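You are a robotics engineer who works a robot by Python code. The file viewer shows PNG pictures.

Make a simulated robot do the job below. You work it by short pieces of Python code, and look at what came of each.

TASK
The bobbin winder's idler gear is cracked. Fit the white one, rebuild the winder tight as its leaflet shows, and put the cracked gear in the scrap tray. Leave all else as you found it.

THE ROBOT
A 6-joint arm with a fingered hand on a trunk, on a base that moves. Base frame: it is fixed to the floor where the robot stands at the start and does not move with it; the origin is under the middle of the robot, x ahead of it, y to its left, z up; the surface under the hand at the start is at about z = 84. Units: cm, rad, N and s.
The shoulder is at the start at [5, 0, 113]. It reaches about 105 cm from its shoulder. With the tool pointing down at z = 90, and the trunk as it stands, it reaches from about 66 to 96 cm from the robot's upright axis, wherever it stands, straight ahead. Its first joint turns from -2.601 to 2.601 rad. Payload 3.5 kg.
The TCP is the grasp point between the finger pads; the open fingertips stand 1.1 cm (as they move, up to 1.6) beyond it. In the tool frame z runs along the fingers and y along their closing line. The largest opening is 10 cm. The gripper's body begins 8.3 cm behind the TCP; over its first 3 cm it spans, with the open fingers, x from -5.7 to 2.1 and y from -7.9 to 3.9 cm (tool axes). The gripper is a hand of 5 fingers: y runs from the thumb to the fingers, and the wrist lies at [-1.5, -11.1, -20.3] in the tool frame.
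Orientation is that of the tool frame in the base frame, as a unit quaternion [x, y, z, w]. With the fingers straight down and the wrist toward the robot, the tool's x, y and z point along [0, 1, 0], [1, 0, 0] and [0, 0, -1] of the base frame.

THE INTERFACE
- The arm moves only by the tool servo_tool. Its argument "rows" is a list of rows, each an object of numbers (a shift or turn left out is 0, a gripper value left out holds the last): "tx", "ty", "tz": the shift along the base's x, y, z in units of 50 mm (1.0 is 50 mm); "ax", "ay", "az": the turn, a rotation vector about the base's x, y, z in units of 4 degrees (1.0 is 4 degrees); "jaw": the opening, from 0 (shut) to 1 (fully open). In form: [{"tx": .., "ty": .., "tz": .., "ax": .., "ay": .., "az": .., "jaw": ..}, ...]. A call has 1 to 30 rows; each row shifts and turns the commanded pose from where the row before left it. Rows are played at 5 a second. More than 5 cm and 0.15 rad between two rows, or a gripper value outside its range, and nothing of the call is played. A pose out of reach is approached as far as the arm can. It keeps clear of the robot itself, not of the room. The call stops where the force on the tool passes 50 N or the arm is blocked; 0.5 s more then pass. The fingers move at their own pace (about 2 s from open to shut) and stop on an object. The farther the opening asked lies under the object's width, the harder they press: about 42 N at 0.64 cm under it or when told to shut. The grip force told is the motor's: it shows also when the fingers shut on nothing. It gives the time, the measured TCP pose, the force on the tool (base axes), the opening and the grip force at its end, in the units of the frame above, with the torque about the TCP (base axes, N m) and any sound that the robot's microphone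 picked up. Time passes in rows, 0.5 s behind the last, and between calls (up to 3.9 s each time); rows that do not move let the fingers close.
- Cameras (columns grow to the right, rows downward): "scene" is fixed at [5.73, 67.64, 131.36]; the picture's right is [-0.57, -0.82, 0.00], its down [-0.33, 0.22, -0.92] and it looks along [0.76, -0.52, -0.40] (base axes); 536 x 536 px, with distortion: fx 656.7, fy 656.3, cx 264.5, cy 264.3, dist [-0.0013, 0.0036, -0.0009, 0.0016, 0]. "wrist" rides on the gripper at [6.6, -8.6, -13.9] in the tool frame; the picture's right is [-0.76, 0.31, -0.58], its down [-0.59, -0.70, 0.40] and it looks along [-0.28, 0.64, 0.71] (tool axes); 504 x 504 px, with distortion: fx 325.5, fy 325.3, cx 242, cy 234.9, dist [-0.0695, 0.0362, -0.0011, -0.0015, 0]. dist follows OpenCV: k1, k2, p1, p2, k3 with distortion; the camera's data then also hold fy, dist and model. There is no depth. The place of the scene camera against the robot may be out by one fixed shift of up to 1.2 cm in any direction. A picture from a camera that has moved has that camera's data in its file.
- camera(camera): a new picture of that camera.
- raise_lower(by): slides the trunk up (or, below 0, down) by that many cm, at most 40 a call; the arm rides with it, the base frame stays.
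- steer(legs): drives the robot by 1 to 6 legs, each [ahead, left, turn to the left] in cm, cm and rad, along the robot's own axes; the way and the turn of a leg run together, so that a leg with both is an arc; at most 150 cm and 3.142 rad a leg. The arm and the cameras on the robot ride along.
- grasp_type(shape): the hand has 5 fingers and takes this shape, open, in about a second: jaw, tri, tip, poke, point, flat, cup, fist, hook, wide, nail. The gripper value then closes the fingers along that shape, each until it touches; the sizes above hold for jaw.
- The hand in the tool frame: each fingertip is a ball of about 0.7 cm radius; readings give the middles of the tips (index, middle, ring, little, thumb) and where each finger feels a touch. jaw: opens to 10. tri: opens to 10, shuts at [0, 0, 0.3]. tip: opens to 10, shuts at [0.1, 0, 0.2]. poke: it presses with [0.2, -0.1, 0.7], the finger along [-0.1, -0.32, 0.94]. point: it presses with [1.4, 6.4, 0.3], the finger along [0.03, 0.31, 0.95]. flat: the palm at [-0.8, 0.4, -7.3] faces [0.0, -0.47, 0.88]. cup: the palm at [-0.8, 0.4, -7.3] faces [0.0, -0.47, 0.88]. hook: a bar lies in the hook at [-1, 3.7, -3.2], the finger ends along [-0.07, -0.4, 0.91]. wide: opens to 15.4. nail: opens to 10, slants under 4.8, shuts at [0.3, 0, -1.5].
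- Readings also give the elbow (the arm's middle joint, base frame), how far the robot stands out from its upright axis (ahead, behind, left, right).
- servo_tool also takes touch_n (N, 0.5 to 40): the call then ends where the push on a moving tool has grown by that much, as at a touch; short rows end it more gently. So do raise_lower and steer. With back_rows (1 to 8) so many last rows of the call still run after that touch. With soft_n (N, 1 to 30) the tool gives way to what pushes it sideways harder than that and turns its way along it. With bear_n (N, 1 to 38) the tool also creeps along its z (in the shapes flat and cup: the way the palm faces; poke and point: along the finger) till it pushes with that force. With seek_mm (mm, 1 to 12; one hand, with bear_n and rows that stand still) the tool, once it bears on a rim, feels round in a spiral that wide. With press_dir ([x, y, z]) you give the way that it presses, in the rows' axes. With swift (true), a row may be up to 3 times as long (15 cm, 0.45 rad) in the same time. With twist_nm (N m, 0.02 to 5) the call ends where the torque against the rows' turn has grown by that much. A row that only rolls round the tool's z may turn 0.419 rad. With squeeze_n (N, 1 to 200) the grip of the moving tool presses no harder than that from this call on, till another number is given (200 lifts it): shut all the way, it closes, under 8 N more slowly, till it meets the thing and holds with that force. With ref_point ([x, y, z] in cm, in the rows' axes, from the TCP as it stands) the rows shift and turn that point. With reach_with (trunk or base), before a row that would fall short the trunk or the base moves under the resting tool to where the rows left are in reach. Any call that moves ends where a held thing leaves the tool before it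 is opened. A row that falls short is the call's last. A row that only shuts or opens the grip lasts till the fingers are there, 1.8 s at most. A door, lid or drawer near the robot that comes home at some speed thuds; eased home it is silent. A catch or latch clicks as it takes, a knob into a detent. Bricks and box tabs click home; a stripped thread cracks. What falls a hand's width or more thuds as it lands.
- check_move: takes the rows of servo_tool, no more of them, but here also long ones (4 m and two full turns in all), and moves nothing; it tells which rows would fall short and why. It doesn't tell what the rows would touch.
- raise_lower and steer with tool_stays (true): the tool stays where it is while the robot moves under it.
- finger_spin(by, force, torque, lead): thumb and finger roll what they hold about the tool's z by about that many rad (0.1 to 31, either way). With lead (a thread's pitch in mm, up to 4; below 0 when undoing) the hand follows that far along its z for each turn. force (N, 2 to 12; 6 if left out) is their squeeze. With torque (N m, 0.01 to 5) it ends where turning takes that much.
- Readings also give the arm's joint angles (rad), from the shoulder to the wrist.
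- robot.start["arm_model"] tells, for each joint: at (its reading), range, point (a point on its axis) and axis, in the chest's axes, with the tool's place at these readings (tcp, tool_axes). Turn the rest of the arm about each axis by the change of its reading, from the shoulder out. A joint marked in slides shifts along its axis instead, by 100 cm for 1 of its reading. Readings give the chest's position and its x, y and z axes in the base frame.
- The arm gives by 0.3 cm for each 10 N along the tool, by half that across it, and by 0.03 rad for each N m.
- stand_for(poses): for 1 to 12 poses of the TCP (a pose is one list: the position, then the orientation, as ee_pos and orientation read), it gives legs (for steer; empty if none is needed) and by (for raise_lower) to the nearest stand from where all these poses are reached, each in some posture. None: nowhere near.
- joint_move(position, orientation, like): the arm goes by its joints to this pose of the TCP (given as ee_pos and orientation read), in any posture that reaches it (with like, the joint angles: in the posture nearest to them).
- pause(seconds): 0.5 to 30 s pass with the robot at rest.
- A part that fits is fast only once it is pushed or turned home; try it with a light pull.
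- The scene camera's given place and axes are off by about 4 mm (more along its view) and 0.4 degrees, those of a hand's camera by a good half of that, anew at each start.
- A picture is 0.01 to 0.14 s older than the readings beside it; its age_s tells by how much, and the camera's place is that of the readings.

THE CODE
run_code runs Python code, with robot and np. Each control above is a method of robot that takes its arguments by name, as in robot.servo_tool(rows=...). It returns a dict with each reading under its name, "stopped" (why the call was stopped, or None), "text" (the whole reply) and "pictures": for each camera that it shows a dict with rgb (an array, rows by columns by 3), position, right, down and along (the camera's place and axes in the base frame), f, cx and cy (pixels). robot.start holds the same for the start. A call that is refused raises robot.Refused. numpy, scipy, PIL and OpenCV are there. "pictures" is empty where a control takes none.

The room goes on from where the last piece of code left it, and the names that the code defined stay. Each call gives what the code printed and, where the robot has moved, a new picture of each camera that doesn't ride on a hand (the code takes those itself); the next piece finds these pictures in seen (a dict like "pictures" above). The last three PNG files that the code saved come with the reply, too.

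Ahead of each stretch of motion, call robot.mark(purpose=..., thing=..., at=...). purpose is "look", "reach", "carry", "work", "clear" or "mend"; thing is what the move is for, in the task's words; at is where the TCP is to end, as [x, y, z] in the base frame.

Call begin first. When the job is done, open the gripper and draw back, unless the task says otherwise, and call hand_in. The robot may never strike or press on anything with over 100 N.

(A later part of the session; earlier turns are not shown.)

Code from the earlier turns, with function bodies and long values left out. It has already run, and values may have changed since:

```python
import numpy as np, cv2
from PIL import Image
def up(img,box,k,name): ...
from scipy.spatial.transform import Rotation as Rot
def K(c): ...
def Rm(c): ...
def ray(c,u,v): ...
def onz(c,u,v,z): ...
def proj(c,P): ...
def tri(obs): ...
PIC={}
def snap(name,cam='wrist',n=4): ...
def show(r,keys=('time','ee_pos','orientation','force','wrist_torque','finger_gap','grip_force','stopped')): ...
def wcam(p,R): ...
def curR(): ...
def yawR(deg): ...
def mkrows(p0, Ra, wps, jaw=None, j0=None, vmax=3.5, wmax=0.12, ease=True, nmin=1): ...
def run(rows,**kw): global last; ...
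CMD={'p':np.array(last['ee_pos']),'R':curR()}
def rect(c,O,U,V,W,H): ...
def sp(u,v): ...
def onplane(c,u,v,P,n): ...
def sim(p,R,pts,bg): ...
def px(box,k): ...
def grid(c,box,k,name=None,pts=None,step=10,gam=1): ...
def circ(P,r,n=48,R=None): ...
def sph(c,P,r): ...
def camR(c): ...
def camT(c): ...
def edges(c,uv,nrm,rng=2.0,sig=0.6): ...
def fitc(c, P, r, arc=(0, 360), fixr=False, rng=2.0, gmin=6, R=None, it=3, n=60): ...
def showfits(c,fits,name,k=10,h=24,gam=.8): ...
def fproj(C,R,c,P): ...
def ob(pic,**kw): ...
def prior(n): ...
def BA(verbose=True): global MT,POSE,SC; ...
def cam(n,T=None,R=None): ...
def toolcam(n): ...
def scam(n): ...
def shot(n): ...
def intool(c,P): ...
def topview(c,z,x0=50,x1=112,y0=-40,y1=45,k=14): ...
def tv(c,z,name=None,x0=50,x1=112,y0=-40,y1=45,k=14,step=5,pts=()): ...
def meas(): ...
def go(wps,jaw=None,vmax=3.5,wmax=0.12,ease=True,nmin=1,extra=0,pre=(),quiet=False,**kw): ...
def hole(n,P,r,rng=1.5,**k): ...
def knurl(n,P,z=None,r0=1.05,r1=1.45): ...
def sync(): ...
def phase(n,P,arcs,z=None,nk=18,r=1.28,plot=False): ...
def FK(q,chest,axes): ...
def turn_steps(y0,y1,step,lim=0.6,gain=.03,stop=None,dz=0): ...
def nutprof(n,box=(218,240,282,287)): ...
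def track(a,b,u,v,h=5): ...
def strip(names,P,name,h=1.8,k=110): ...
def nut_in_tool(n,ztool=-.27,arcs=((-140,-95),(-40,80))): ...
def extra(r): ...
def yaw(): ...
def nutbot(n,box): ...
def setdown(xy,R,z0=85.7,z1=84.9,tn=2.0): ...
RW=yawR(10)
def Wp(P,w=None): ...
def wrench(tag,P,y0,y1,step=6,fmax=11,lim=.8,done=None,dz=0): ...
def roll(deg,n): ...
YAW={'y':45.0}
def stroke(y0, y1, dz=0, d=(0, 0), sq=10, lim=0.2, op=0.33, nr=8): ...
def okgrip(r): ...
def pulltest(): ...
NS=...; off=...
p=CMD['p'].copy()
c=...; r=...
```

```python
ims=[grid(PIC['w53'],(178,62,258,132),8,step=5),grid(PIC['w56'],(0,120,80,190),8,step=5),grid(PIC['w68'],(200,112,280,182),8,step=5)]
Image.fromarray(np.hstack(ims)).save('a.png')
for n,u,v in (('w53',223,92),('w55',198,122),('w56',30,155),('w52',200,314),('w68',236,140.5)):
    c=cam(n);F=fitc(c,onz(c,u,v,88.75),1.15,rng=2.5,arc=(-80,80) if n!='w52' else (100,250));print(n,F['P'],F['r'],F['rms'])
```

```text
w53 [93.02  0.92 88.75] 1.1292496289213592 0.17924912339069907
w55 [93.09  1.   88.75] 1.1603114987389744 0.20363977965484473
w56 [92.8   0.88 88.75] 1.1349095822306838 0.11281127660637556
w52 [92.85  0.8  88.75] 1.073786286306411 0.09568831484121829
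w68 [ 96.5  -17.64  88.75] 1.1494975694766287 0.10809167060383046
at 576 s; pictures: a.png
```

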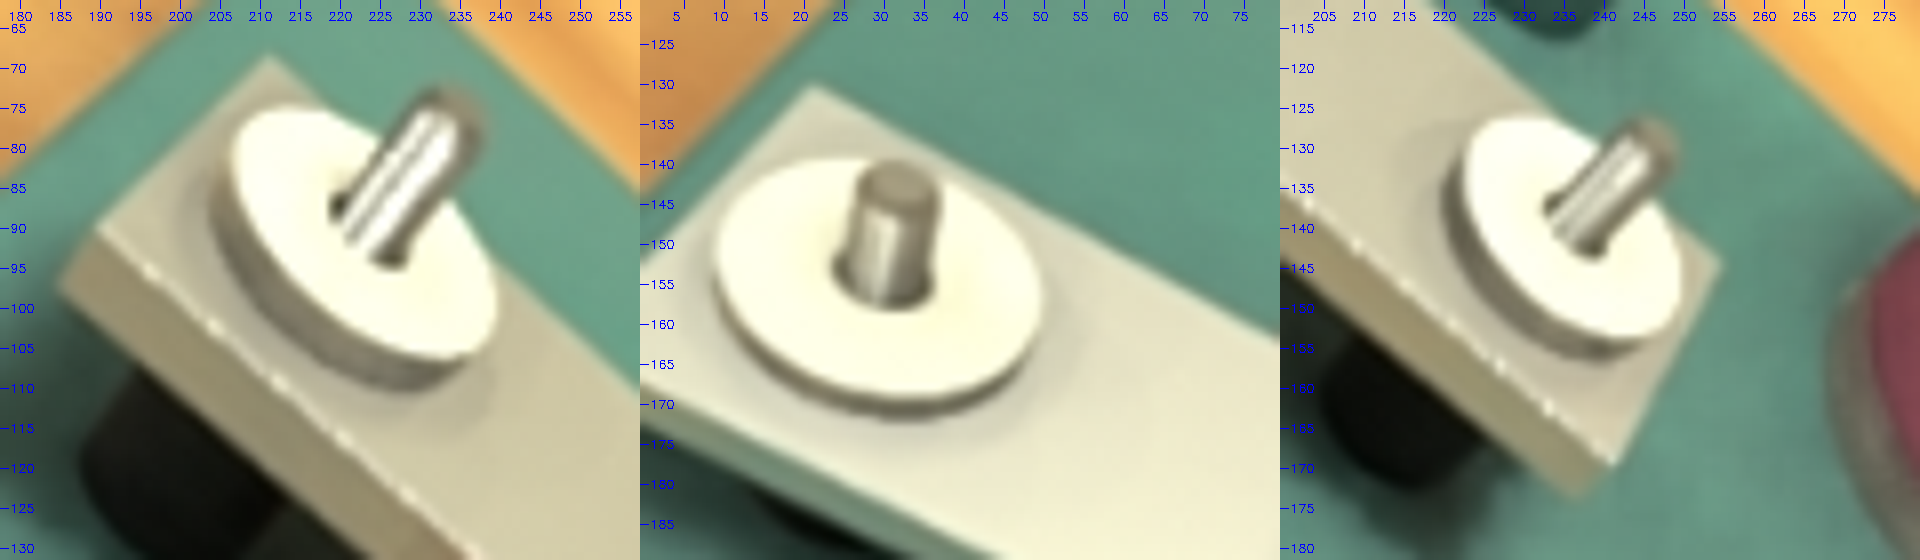

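```python
WR=np.array([96.22,-17.62,88.85])
robot.mark(purpose='reach',thing='right washer',at=[WR[0],WR[1],88.5])
go([((87.5,-23,92),RW),((89.5,-20.5,94.5),yawR(0))],vmax=2.4)
last=robot.grasp_type(shape='nail');print(last['fingertips'])
go([((91.5,-19.5,94.5),yawR(-7)),((WR[0],WR[1],91.8),yawR(-20))],jaw=.32,vmax=1.0,wmax=.08,extra=2)
print(last['text'])
c=shot('w69');grid(c,(150,225,310,365),7,'a.png',gam=.7,pts=[(proj(c,circ(WR,1.13)),)])
snap('s69','scene');grid(scam('s69'),(320,150,410,240),10,'b.png',gam=.8)
```

```text
{'time': 577.3, 'ee_pos': [89.45, -20.6, 94.61], 'orientation': [0.707, 0.707, -0.002, -0.001], 'force': [-0.2, -0.1, 0.1], 'wrist_torque': [0.02, -0.03, 0.02], 'finger_gap': 3.46, 'grip_force': 0.1, 'stopped': None}
[[0.04, 5.52, 0.0], [-0.85, -1.12, -2.93], [-2.38, -1.55, -4.1], [-3.3, -1.58, -4.89], [0.05, -5.69, 0.28]]
{'time': 580.6, 'ee_pos': [96.29, -17.55, 91.68], 'orientation': [0.817, 0.576, 0.0, -0.002], 'force': [-1.0, -0.7, -0.3], 'wrist_torque': [-0.02, -0.03, -0.01], 'finger_gap': 3.16, 'grip_force': 0.0, 'stopped': None}
mean force: [0.19, 0.13, -0.44]
time: 580.6
ee_pos: [96.29, -17.55, 91.68]
orientation: [0.817, 0.576, 0.0, -0.002]
force: [-1.0, -0.7, -0.3]
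mean force: [0.19, 0.13, -0.44]
wrist_torque: [-0.02, -0.03, -0.01]
finger_gap: 3.16
grip_force: 0.0
shape: nail
fingertips: [[0.2, 2.33, -1.43], [-0.92, -1.23, -3.22], [-2.42, -1.69, -4.06], [-3.3, -1.58, -4.89], [0.17, -2.43, -1.55]]
joint angles: [0.209, 1.559, 0.0, 0.253, -0.101, -0.923, 0.169]
elbow: [75.62, -13.16, 112.28]
joints allow a turn about the tool's z of: [1.222, -1.222]
trunk travel left (down, up): [-62.5, 8.5]
robot x, y, heading: [8.87, 0.08, -0.0]
stands out: [93.8, 31.6, 31.0, 31.0]
chest position: [8.87, 0.02, 112.93]
chest axes: [[1.0, 0.0, 0.0003], [0.0, 1.0, -0.0003], [-0.0003, 0.0003, 1.0]]
w69 cmd [ 96.22 -17.62  91.8 ] cam [ 96.35 -17.53  91.69] tcp [ 96.29 -17.55  91.68] tips [0.2, 2.33, -1.43] [0.17, -2.43, -1.55]
at 581 s; pictures: scene, a.png, b.png
```

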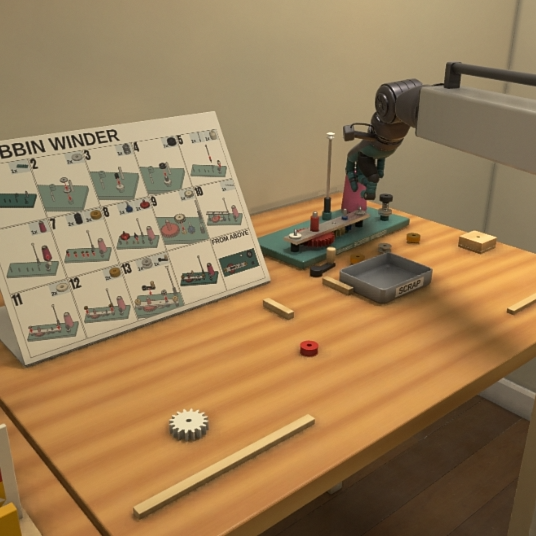

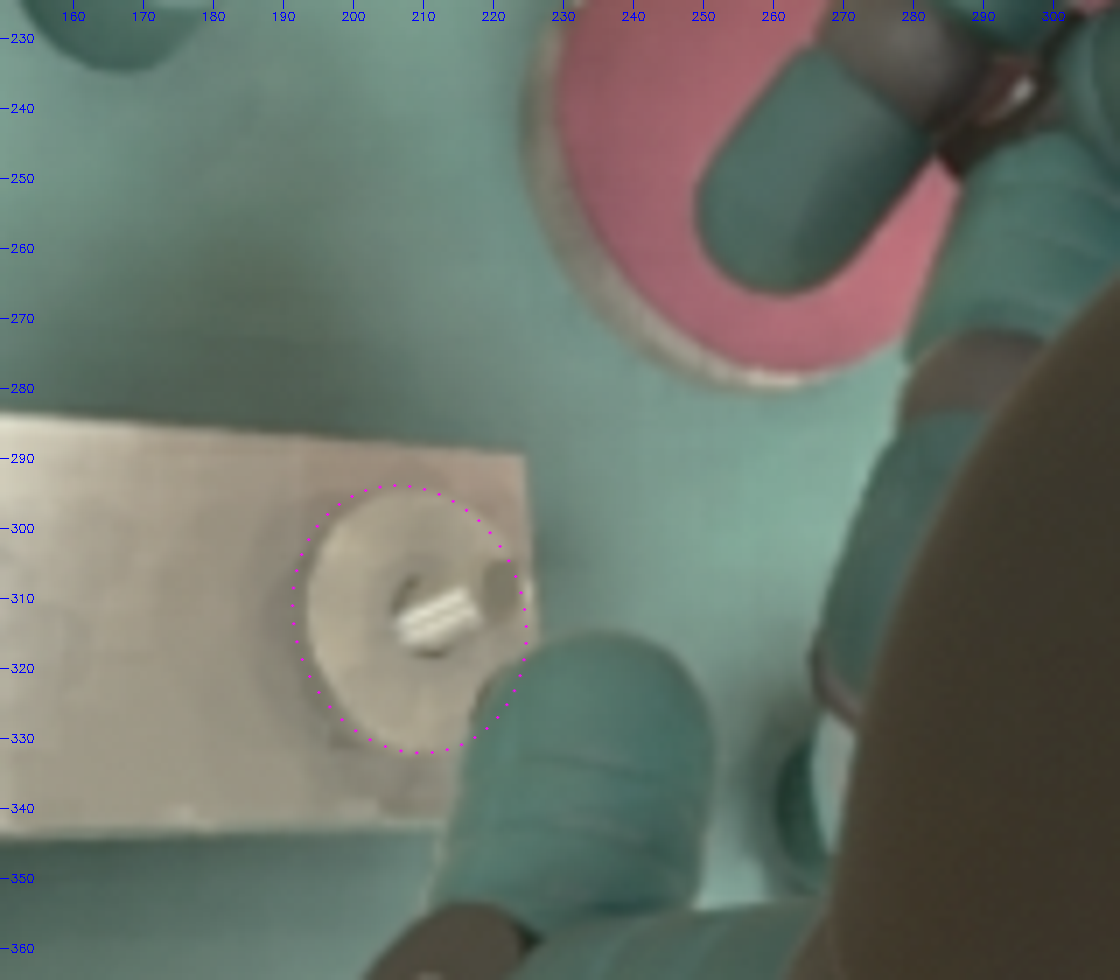

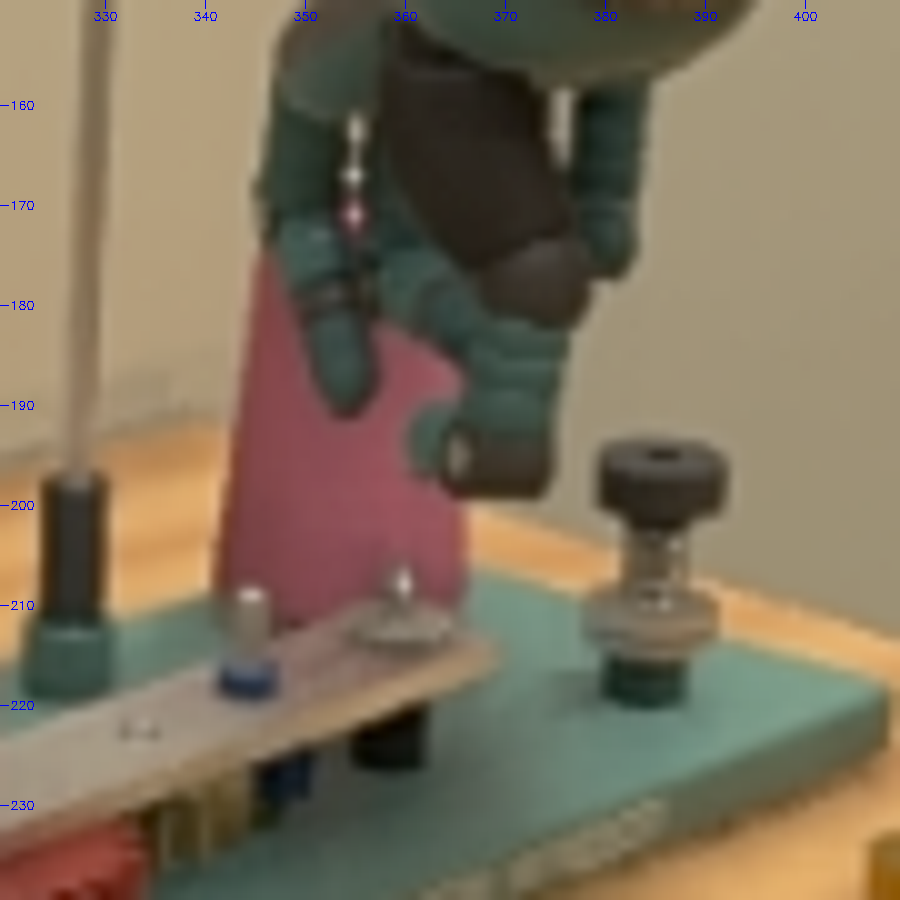

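```python
c=cam('w69');print(onz(c,221,309,90.2),onz(c,210.7,312.4,88.85))
F=fitc(c,onz(c,210.7,312.4,88.85),1.13,fixr=True,arc=(100,260),rng=1.5,gmin=3);print(F['P'])
Wc=(onz(c,221,309,90.2)+onz(c,210.7,312.4,88.85))/2
RN=yawR(-33);off_=CMD['p']-c['T'];print(off_)
tgt=Wc-RN.apply([.2,-.05,0]);tgt[:2]+=off_[:2]*.7
go([(np.r_[tgt[:2],90.3],RN),(np.r_[tgt[:2],88.3],RN)],jaw=.28,vmax=.7,touch_n=3)
c=shot('w70');grid(c,(170,225,310,365),7,'a.png',gam=.7,pts=[(proj(c,circ(np.r_[Wc[:2],88.85],1.13)),)])
snap('s70','scene');grid(scam('s70'),(330,170,400,240),12,'b.png',gam=.8);print(last['fingertips'])
```

```text
[ 96.12 -17.65  90.2 ] [ 96.26 -17.77  88.85]
[ 96.21 -17.77  88.85]
[-0.07 -0.05  0.08]
{'time': 582.7, 'ee_pos': [96.07, -18.0, 88.13], 'orientation': [0.879, 0.476, -0.002, -0.001], 'force': [-0.2, -0.2, -0.4], 'wrist_torque': [-0.03, 0.0, -0.02], 'finger_gap': 2.74, 'grip_force': 0.0, 'stopped': None}
w70 cmd [ 96.08 -17.94  88.3 ] cam [ 96.15 -17.98  88.23] tcp [ 96.07 -18.    88.13] tips [0.21, 2.05, -1.3] [0.19, -2.29, -1.52]
[[0.21, 2.05, -1.3], [-0.92, -1.23, -3.22], [-2.42, -1.69, -4.06], [-3.3, -1.58, -4.89], [0.19, -2.29, -1.52]]
at 583 s; pictures: scene, a.png, b.png
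```

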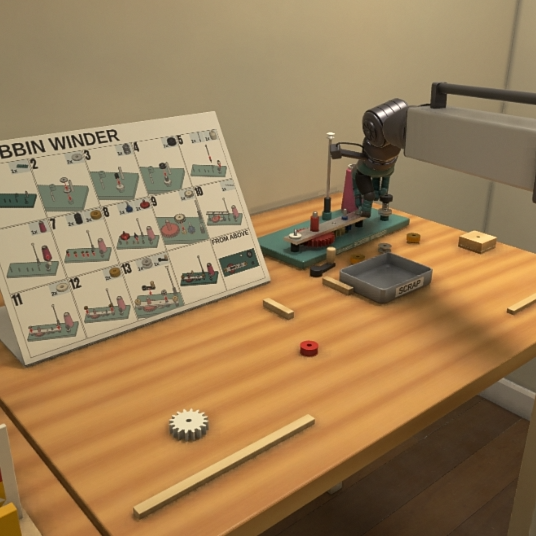

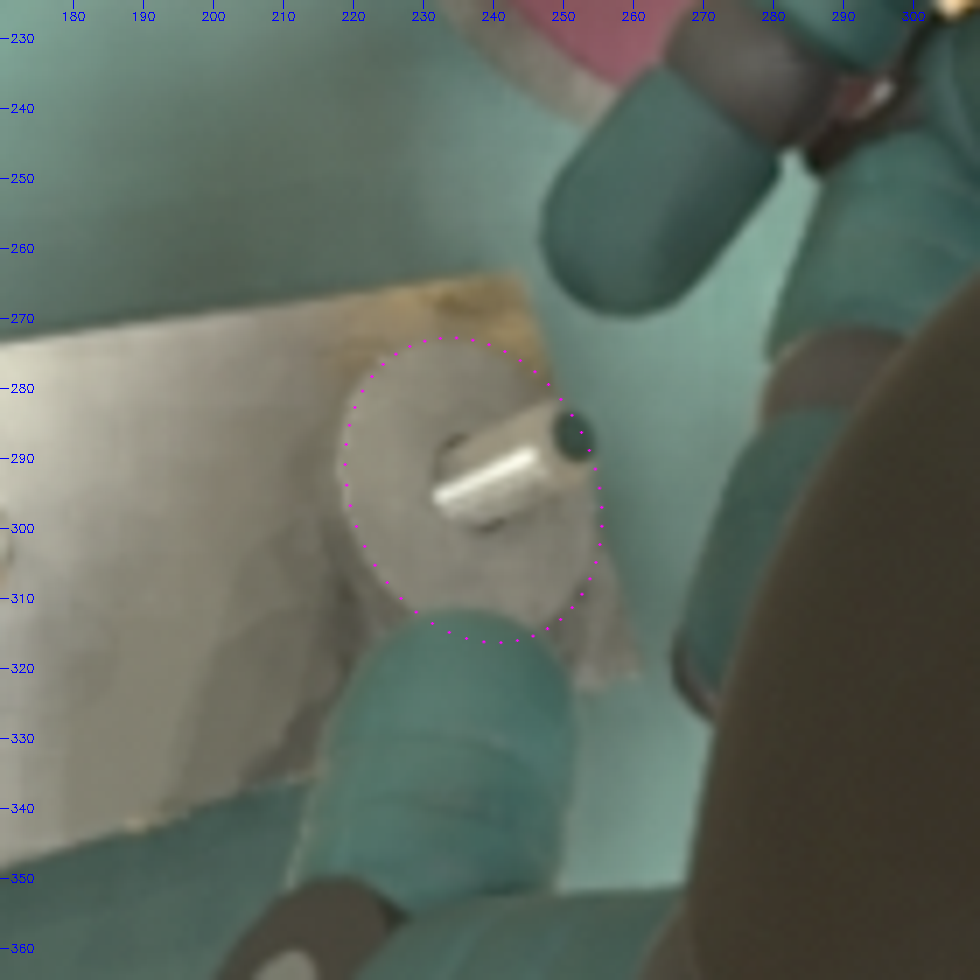

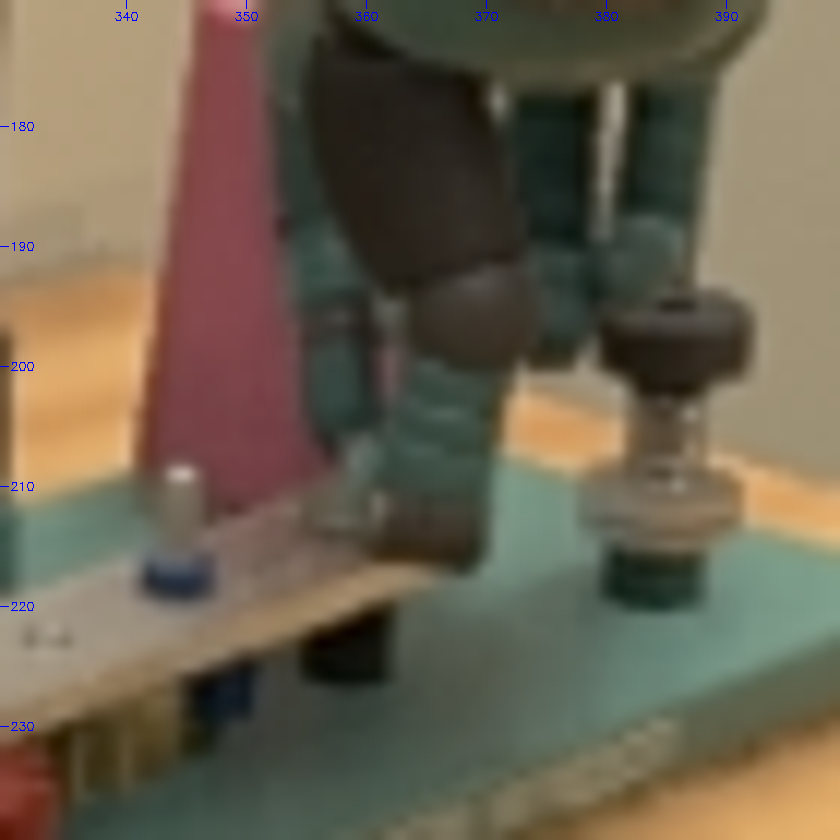

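```python
p=CMD['p'].copy()
r=go([(p+[0,0,-1.0],RN)],vmax=.08,ease=False,touch_n=2);print(r['text'])
c=shot('w71');grid(c,(170,225,310,365),7,'a.png',gam=.7,pts=[(proj(c,circ(np.r_[Wc[:2],88.85],1.13)),)])
snap('s71','scene');grid(scam('s71'),(330,170,400,240),12,'b.png',gam=.8)
```

```text
{'time': 584.5, 'ee_pos': [96.15, -18.1, 87.78], 'orientation': [0.879, 0.476, -0.002, -0.001], 'force': [-0.5, -0.1, 1.2], 'wrist_torque': [0.01, -0.01, -0.03], 'finger_gap': 2.85, 'grip_force': 0.0, 'stopped': "stopped in row 6: the force on the tool changed by as much as was asked; the commanded pose now lies on the row's line, as far along as the tool got"}
touch: [[0.41, 2.01, -0.6], -, -, -, -]
time: 584.5
ee_pos: [96.15, -18.1, 87.78]
orientation: [0.879, 0.476, -0.002, -0.001]
force: [-0.5, -0.1, 1.2]
wrist_torque: [0.01, -0.01, -0.03]
finger_gap: 2.85
grip_force: 0.0
shape: nail
fingertips: [[0.23, 2.16, -1.46], [-0.92, -1.23, -3.22], [-2.42, -1.69, -4.06], [-3.3, -1.58, -4.89], [0.19, -2.29, -1.52]]
touch: [[0.41, 2.01, -0.6], -, -, -, -]
joint angles: [0.18, 1.504, 0.0, 0.257, -0.297, -0.922, 0.503]
elbow: [76.35, -11.45, 109.09]
joints allow a turn about the tool's z of: [0.873, -1.396]
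trunk travel left (down, up): [-62.5, 8.5]
robot x, y, heading: [8.87, 0.08, -0.0]
stands out: [93.1, 31.6, 31.0, 31.0]
chest position: [8.87, 0.02, 112.93]
chest axes: [[1.0, 0.0, 0.0003], [0.0, 1.0, -0.0004], [-0.0003, 0.0004, 1.0]]
stopped in row 6: the force on the tool changed by as much as was asked; the commanded pose now lies on the row's line, as far along as the tool got
w71 cmd [ 96.08 -17.94  87.79] cam [ 96.24 -17.95  87.79] tcp [ 96.15 -18.1   87.78] tips [0.23, 2.16, -1.46] [0.19, -2.29, -1.52]
at 585 s; pictures: scene, a.png, b.png
```

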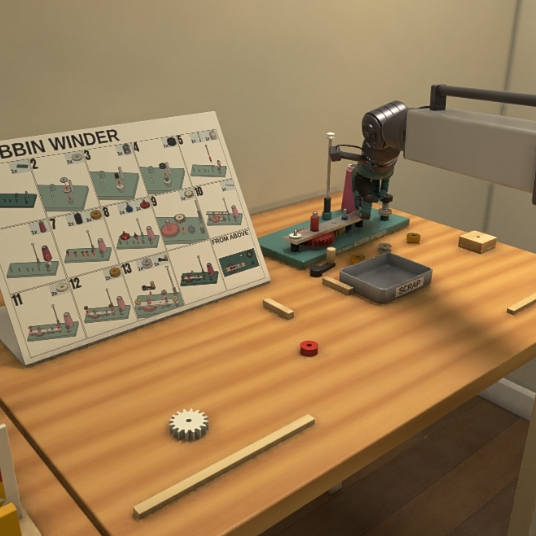

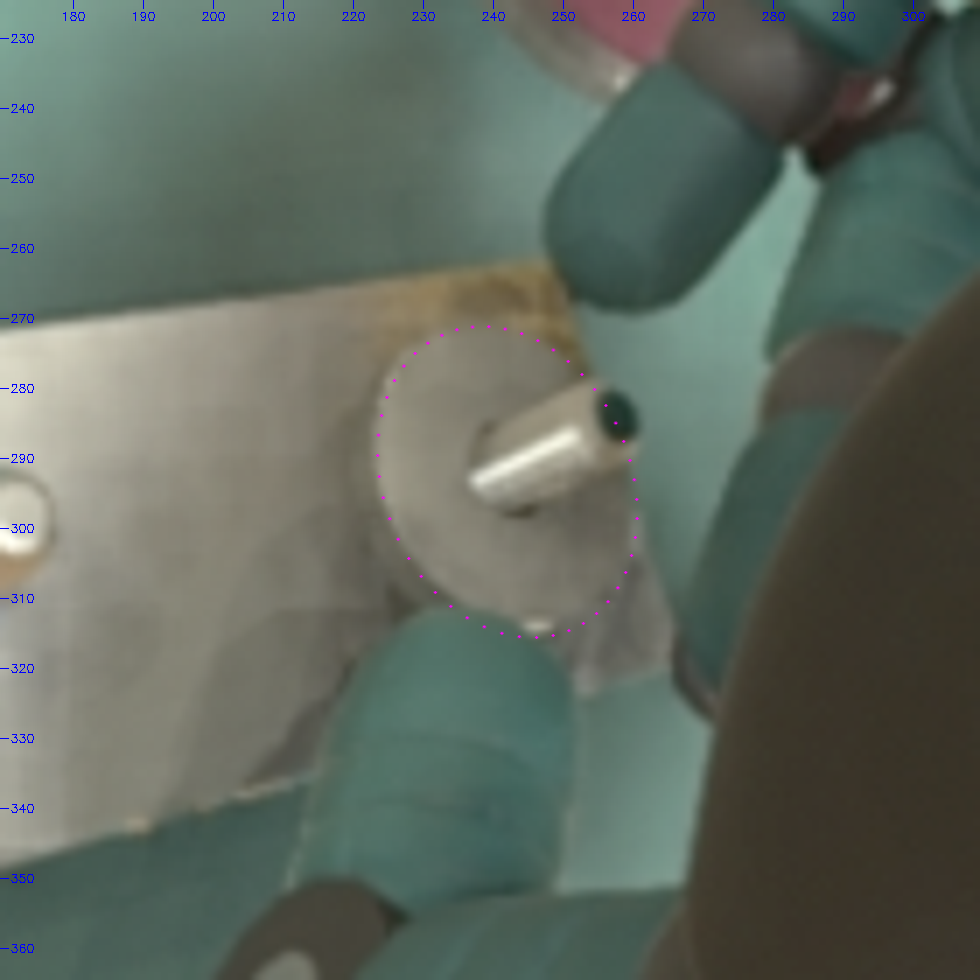

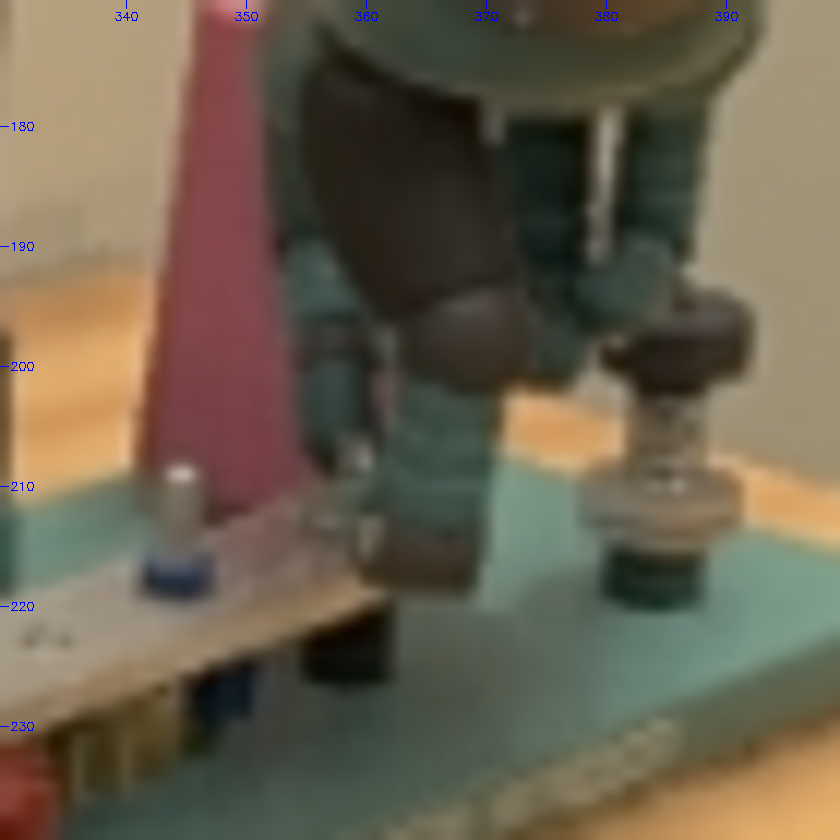

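```python
r=run([{},{},{}],bear_n=3);show(r);print(r.get('touch'))
r=run([{'jaw':0.0},{},{}],squeeze_n=5,bear_n=3);print(r['text']);sync()
c=shot('w72');grid(c,(170,225,310,365),7,'a.png',gam=.7,pts=[(proj(c,circ(np.r_[Wc[:2],88.85],1.13)),)])
```

```text
{'time': 585.6, 'ee_pos': [96.14, -18.13, 87.72], 'orientation': [0.879, 0.476, -0.002, -0.001], 'force': [-0.5, 0.5, 0.7], 'wrist_torque': [0.02, 0.0, -0.01], 'finger_gap': 2.85, 'grip_force': 0.1, 'stopped': None}
[None, None, None, None, [0.18, -2.15, -0.7]]
time: 586.9
ee_pos: [96.15, -18.13, 87.68]
orientation: [0.879, 0.476, -0.002, -0.001]
force: [1.4, -0.1, 2.2]
mean force: [0.65, -0.97, 2.93]
wrist_torque: [-0.04, -0.03, 0.0]
finger_gap: 2.42
grip_force: 5.0
shape: nail
fingertips: [[0.24, 1.97, -1.42], [-0.82, -1.31, -3.5], [-2.26, -1.73, -4.28], [-3.21, -1.68, -5.07], [0.2, -1.6, -1.55]]
touch: [[0.47, 1.87, -0.64], -, -, -, [0.34, -1.03, -0.99]]
joint angles: [0.182, 1.503, 0.0, 0.257, -0.297, -0.92, 0.503]
elbow: [76.26, -11.55, 108.78]
joints allow a turn about the tool's z of: [0.873, -1.396]
trunk travel left (down, up): [-62.5, 8.5]
robot x, y, heading: [8.87, 0.08, -0.0]
stands out: [93.0, 31.6, 31.0, 31.0]
chest position: [8.87, 0.02, 112.93]
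chest axes: [[1.0, -0.0001, 0.0003], [0.0001, 1.0, -0.0003], [-0.0003, 0.0003, 1.0]]
w72 cmd [ 96.08 -18.09  87.66] cam [ 96.02 -18.05  87.65] tcp [ 96.15 -18.13  87.68] tips [0.24, 1.97, -1.42] [0.2, -1.6, -1.55]
at 587 s; pictures: scene, a.png
```

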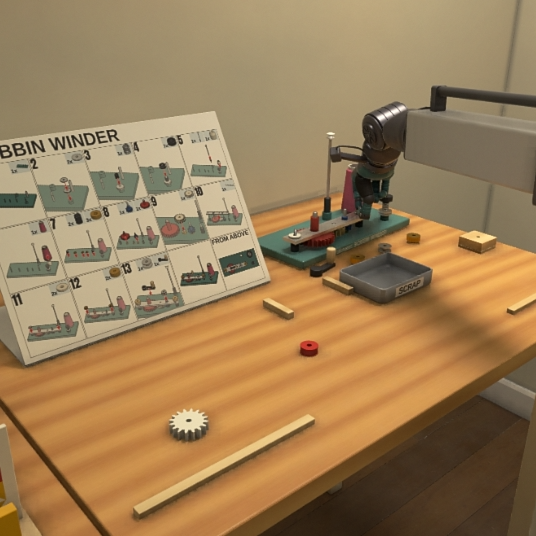

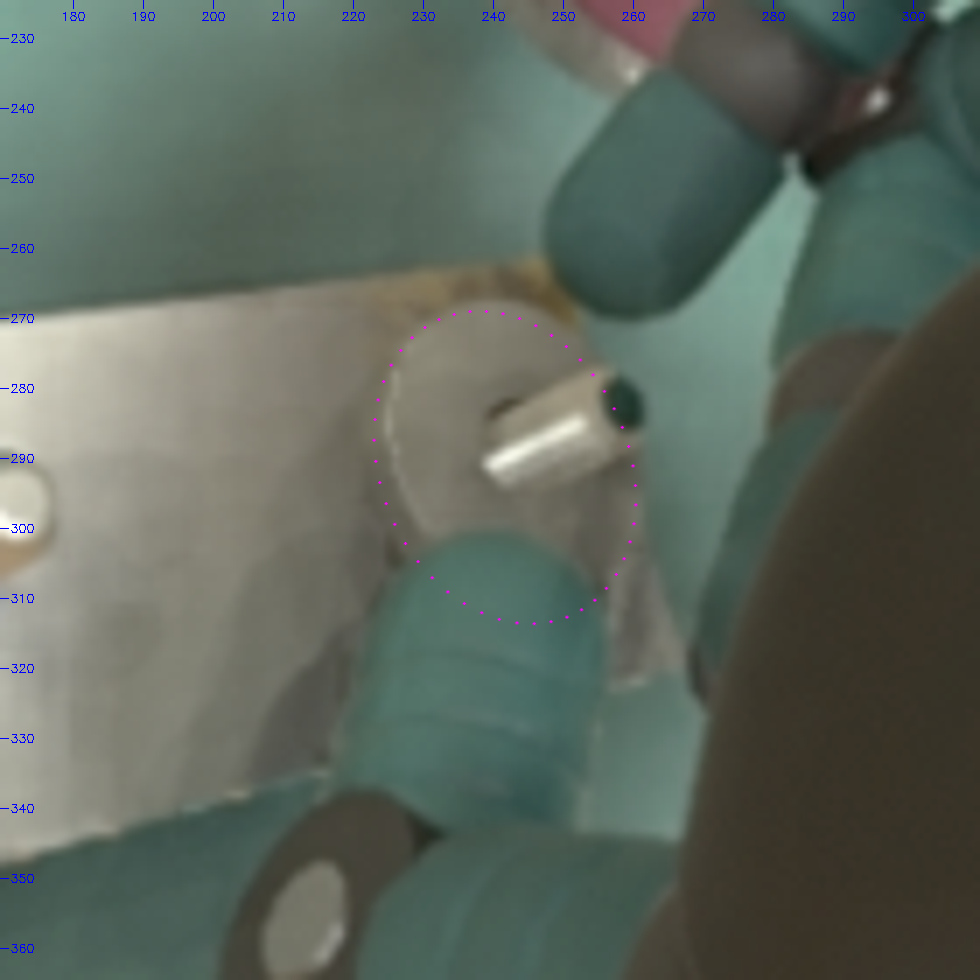

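```python
piv=np.array([.3,-1.05,-.9]);Pw=CMD['p']+CMD['R'].apply(piv);Rn=CMD['R']*Rot.from_euler('x',-2.5,degrees=True)
r=go([(Pw-Rn.apply(piv)+[0,0,.05],Rn)],nmin=2,extra=4,jaw=0.0);print(r['fingertips'])
c=shot('w73');grid(c,(170,225,310,365),7,'a.png',gam=.7,pts=[(proj(c,circ(np.r_[Wc[:2],88.85],1.13)),)])
```

```text
{'time': 587.7, 'ee_pos': [96.15, -18.13, 87.69], 'orientation': [0.879, 0.477, -0.001, 0.003], 'force': [0.1, -1.9, 0.2], 'wrist_torque': [-0.01, -0.02, -0.02], 'finger_gap': 2.39, 'grip_force': 5.4, 'stopped': 'stopped in row 2: the held thing left the tool; the commanded pose is now the measured one'}
touch: [[0.29, 2.03, -0.64], -, -, -, [0.56, -0.94, -0.98]]
[[0.27, 1.89, -1.49], [-0.79, -1.59, -4.45], [-2.33, -2.04, -5.07], [-3.15, -1.68, -6.03], [0.34, -1.53, -1.62]]
w73 cmd [ 96.13 -18.08  87.67] cam [ 96.11 -18.02  87.65] tcp [ 96.15 -18.13  87.69] tips [0.27, 1.89, -1.49] [0.34, -1.53, -1.62]
at 588 s; pictures: scene, a.png
```

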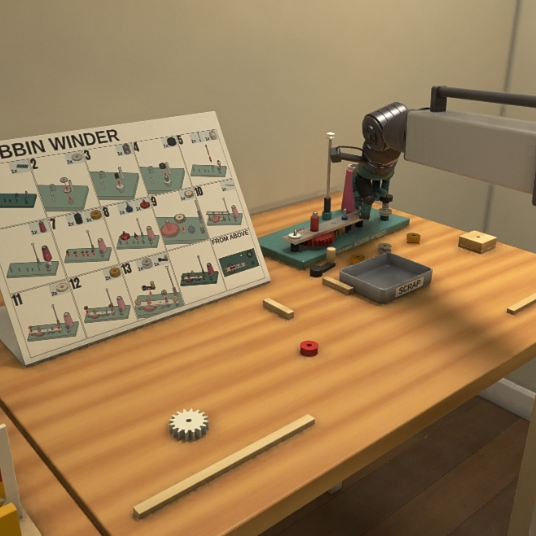

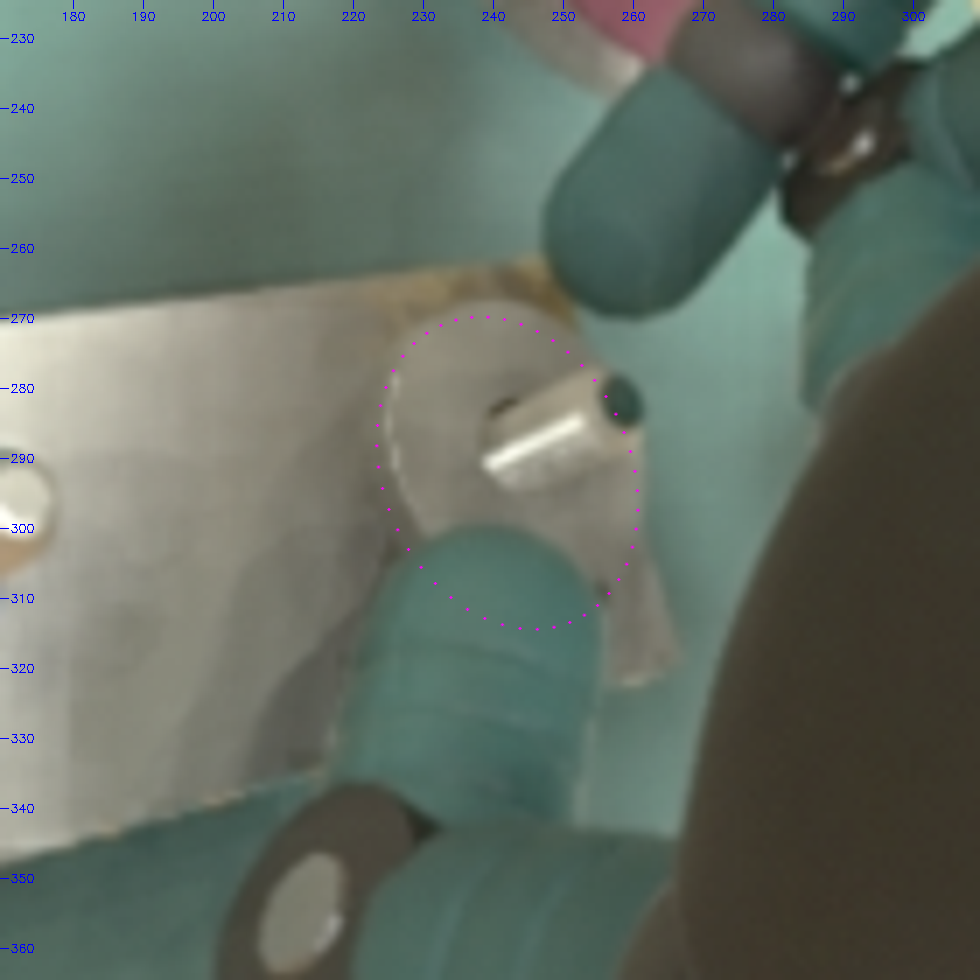

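```python
sync()
Pw=CMD['p']+CMD['R'].apply(piv);Rn=RN*Rot.from_euler('x',-3,degrees=True)
r=go([(Pw-Rn.apply(piv)+[0,0,.06],Rn)],nmin=2,extra=4);print(r['fingertips'])
c=shot('w74');grid(c,(170,225,310,365),7,'a.png',gam=.7,pts=[(proj(c,circ(np.r_[Wc[:2],88.85],1.13)),)])
```

```text
{'time': 589.1, 'ee_pos': [96.09, -17.99, 87.82], 'orientation': [0.879, 0.476, 0.015, 0.025], 'force': [-2.9, 3.0, 1.5], 'wrist_torque': [-0.06, -0.06, 0.04], 'finger_gap': 1.55, 'grip_force': 5.1, 'stopped': 'stopped in row 5: the held thing left the tool; the commanded pose is now the measured one'}
mean force: [-1.16, 0.58, -0.44]
touch: [[0.08, 1.15, -0.86], -, -, -, [0.31, -0.9, -0.84]]
[[0.31, 1.44, -1.55], [-0.76, -1.61, -4.73], [-2.27, -1.84, -5.29], [-3.15, -1.68, -6.03], [0.21, -1.49, -1.52]]
w74 cmd [ 96.11 -18.    87.81] cam [ 96.13 -18.01  87.81] tcp [ 96.09 -17.99  87.82] tips [0.31, 1.44, -1.55] [0.21, -1.49, -1.52]
at 589 s; pictures: scene, a.png
```

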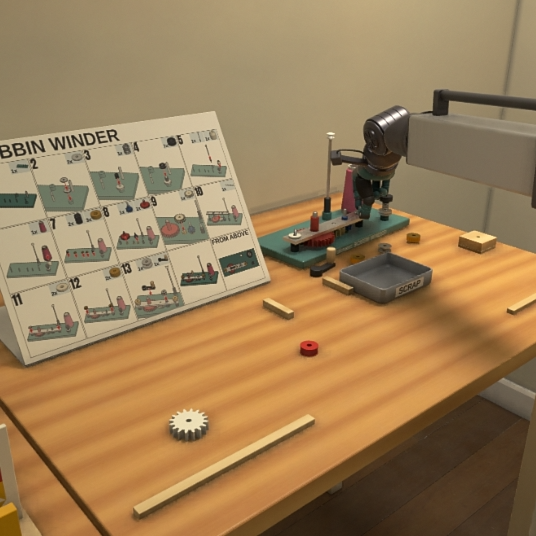

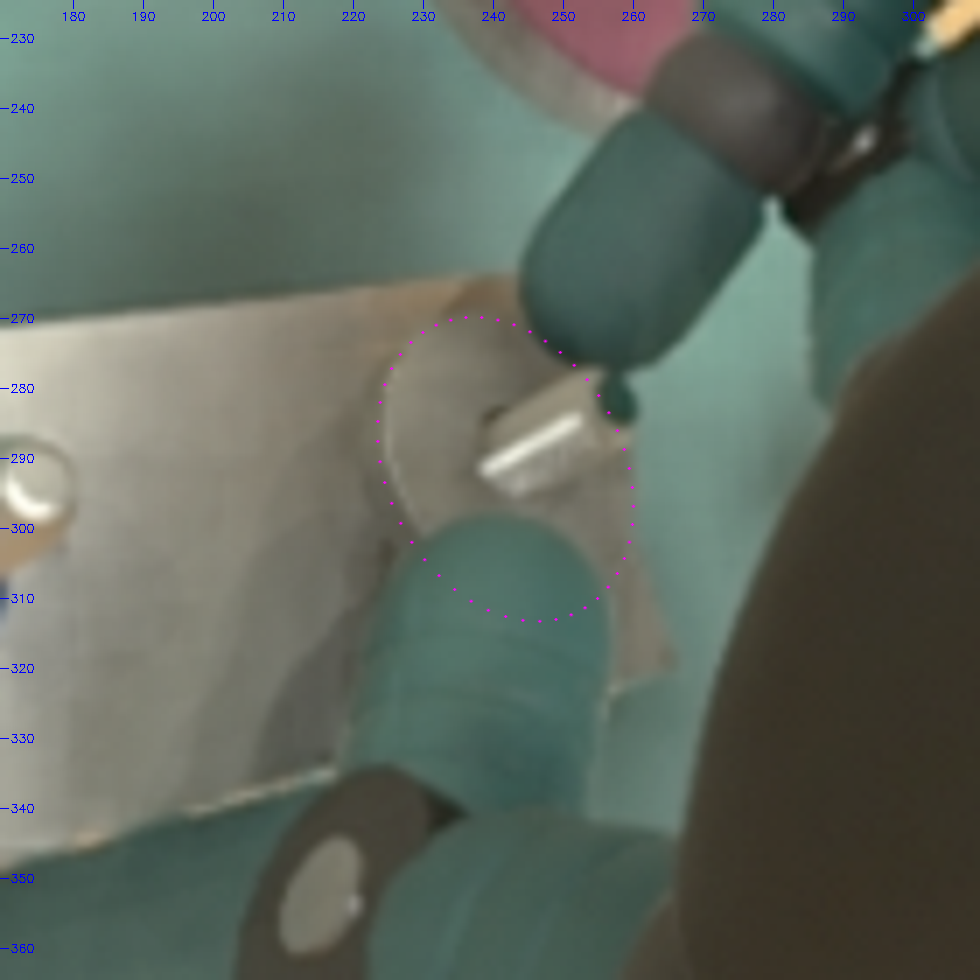

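```python
sync();p=CMD['p']+RN.apply([0,-.1,0])
robot.mark(purpose='carry',thing='right washer',at=[86.3,-19.7,83.6])
r=go([(p+[0,0,.2],None),(p+[0,0,1.0],None)],vmax=.3,extra=2);print(r['fingertips'])
c=shot('w75');grid(c,(170,225,310,365),7,'a.png',gam=.7)
snap('s75','scene');grid(scam('s75'),(330,170,400,240),12,'b.png',gam=.8)
```

```text
{'time': 590.7, 'ee_pos': [96.0, -18.03, 88.78], 'orientation': [0.879, 0.476, 0.015, 0.025], 'force': [-0.9, 0.0, -0.5], 'wrist_torque': [0.0, -0.01, -0.02], 'finger_gap': 1.36, 'grip_force': 4.7, 'stopped': None}
mean force: [-0.9, -0.08, -0.03]
touch: [[0.06, 1.18, -0.76], -, -, -, [0.27, -0.78, -0.71]]
[[0.39, 1.41, -1.56], [-0.8, -1.5, -4.63], [-2.27, -1.84, -5.29], [-3.15, -1.68, -6.03], [0.31, -1.4, -1.5]]
w75 cmd [ 96.03 -17.95  88.81] cam [ 95.98 -17.84  88.84] tcp [ 96.   -18.03  88.78] tips [0.39, 1.41, -1.56] [0.31, -1.4, -1.5]
at 591 s; pictures: scene, a.png, b.png
```

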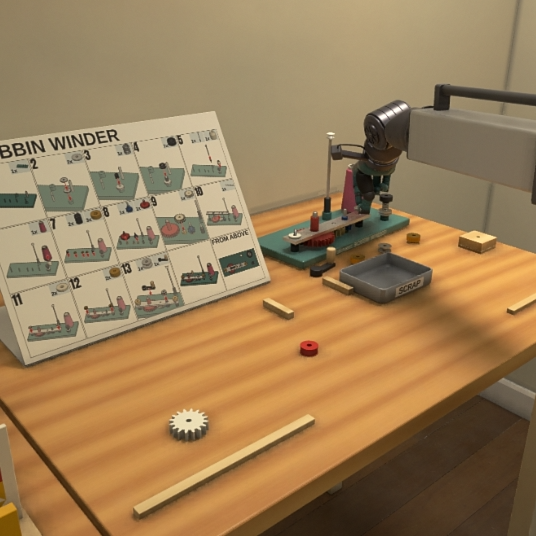

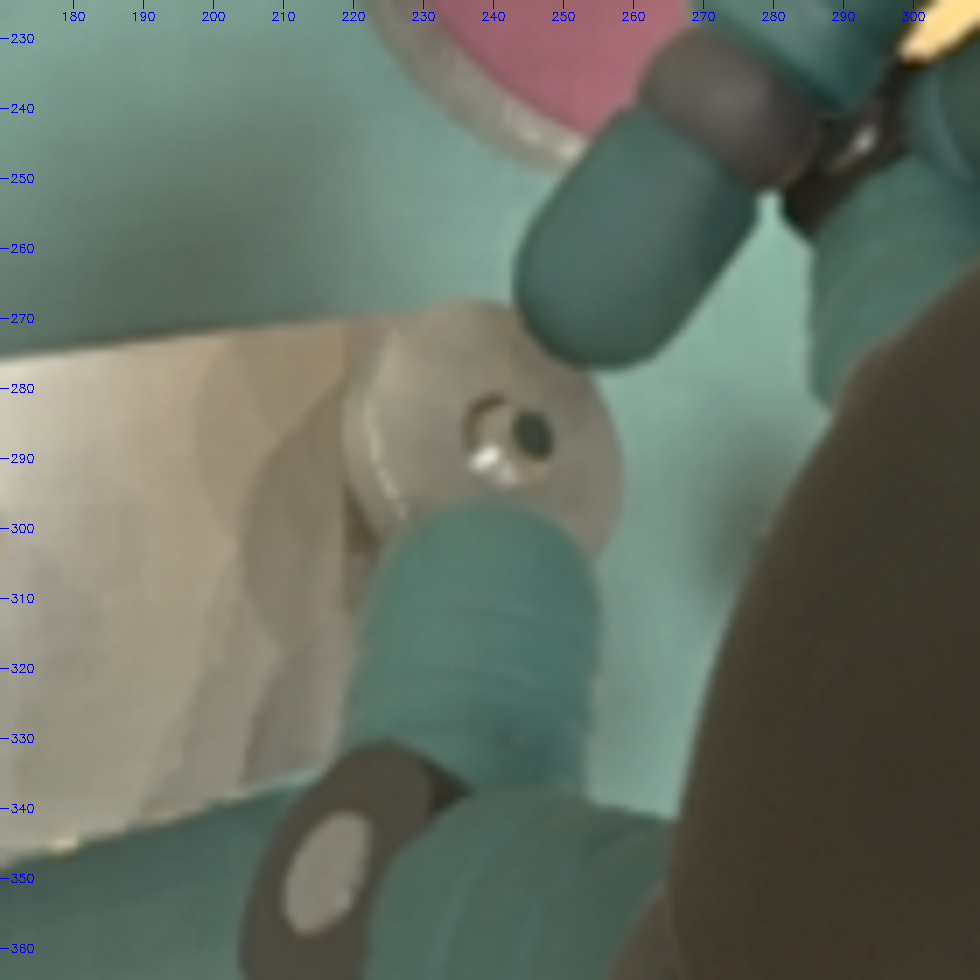

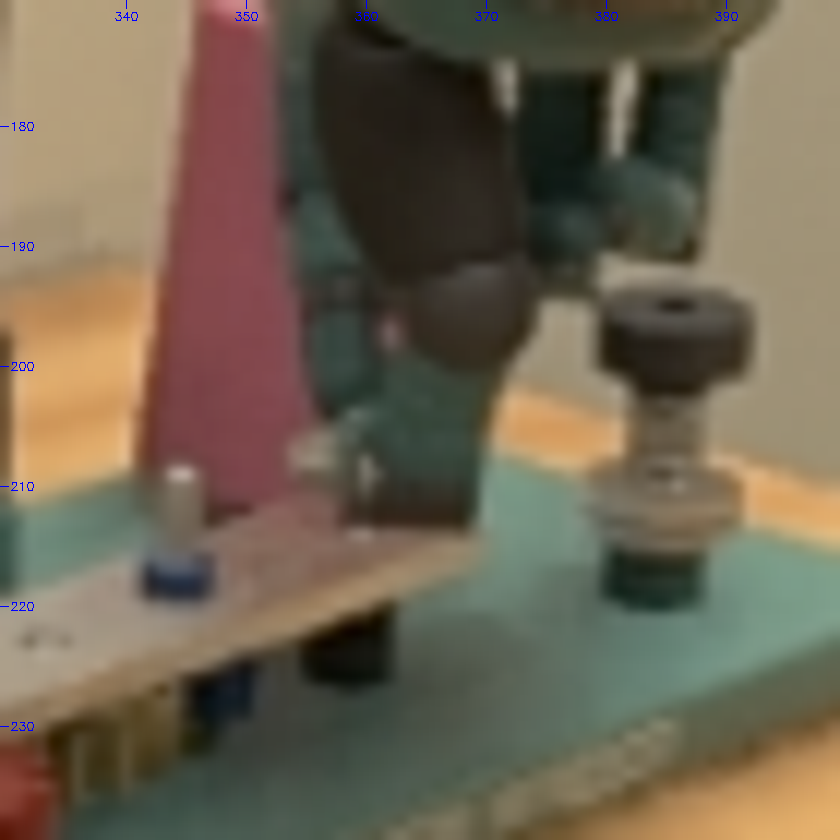

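```python
p=CMD['p'].copy()
robot.mark(purpose='carry',thing='right washer',at=[83.5,-19.7,83.7])
r=go([(p+[0,0,1.4],None)],vmax=.5)
if not r['stopped']:
    r=go([((93,-18.3,90.8),yawR(-22)),((86.5,-19.3,89.5),yawR(3)),((83.7,-19.7,86.5),RW),((83.5,-19.7,84.2),RW)],vmax=1.8,wmax=.1)
c=shot('w76');grid(c,(170,225,310,365),7,'a.png',gam=.7);print(last['fingertips'])
snap('s76','scene');grid(scam('s76'),(370,190,460,270),10,'b.png',gam=.8)
```

```text
{'time': 591.8, 'ee_pos': [96.11, -17.8, 90.37], 'orientation': [0.879, 0.476, 0.015, 0.025], 'force': [0.4, -1.5, -0.6], 'wrist_torque': [0.03, 0.0, 0.02], 'finger_gap': 1.37, 'grip_force': 5.3, 'stopped': None}
touch: [[-0.02, 1.29, -0.8], -, -, -, [0.22, -0.83, -0.7]]
{'time': 594.4, 'ee_pos': [83.54, -19.9, 84.17], 'orientation': [0.644, 0.765, 0.0, -0.002], 'force': [-0.8, -0.2, 0.5], 'wrist_torque': [-0.01, -0.02, -0.02], 'finger_gap': 1.37, 'grip_force': 5.1, 'stopped': None}
touch: [[0.01, 1.27, -0.87], -, -, -, [0.09, -0.77, -0.74]]
w76 cmd [ 83.5 -19.7  84.2] cam [ 83.52 -19.86  83.99] tcp [ 83.54 -19.9   84.17] tips [0.44, 1.51, -1.55] [0.31, -1.4, -1.5]
[[0.44, 1.51, -1.55], [-0.8, -1.5, -4.63], [-2.27, -1.84, -5.29], [-3.15, -1.68, -6.03], [0.31, -1.4, -1.5]]
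at 594 s; pictures: scene, a.png, b.png
```

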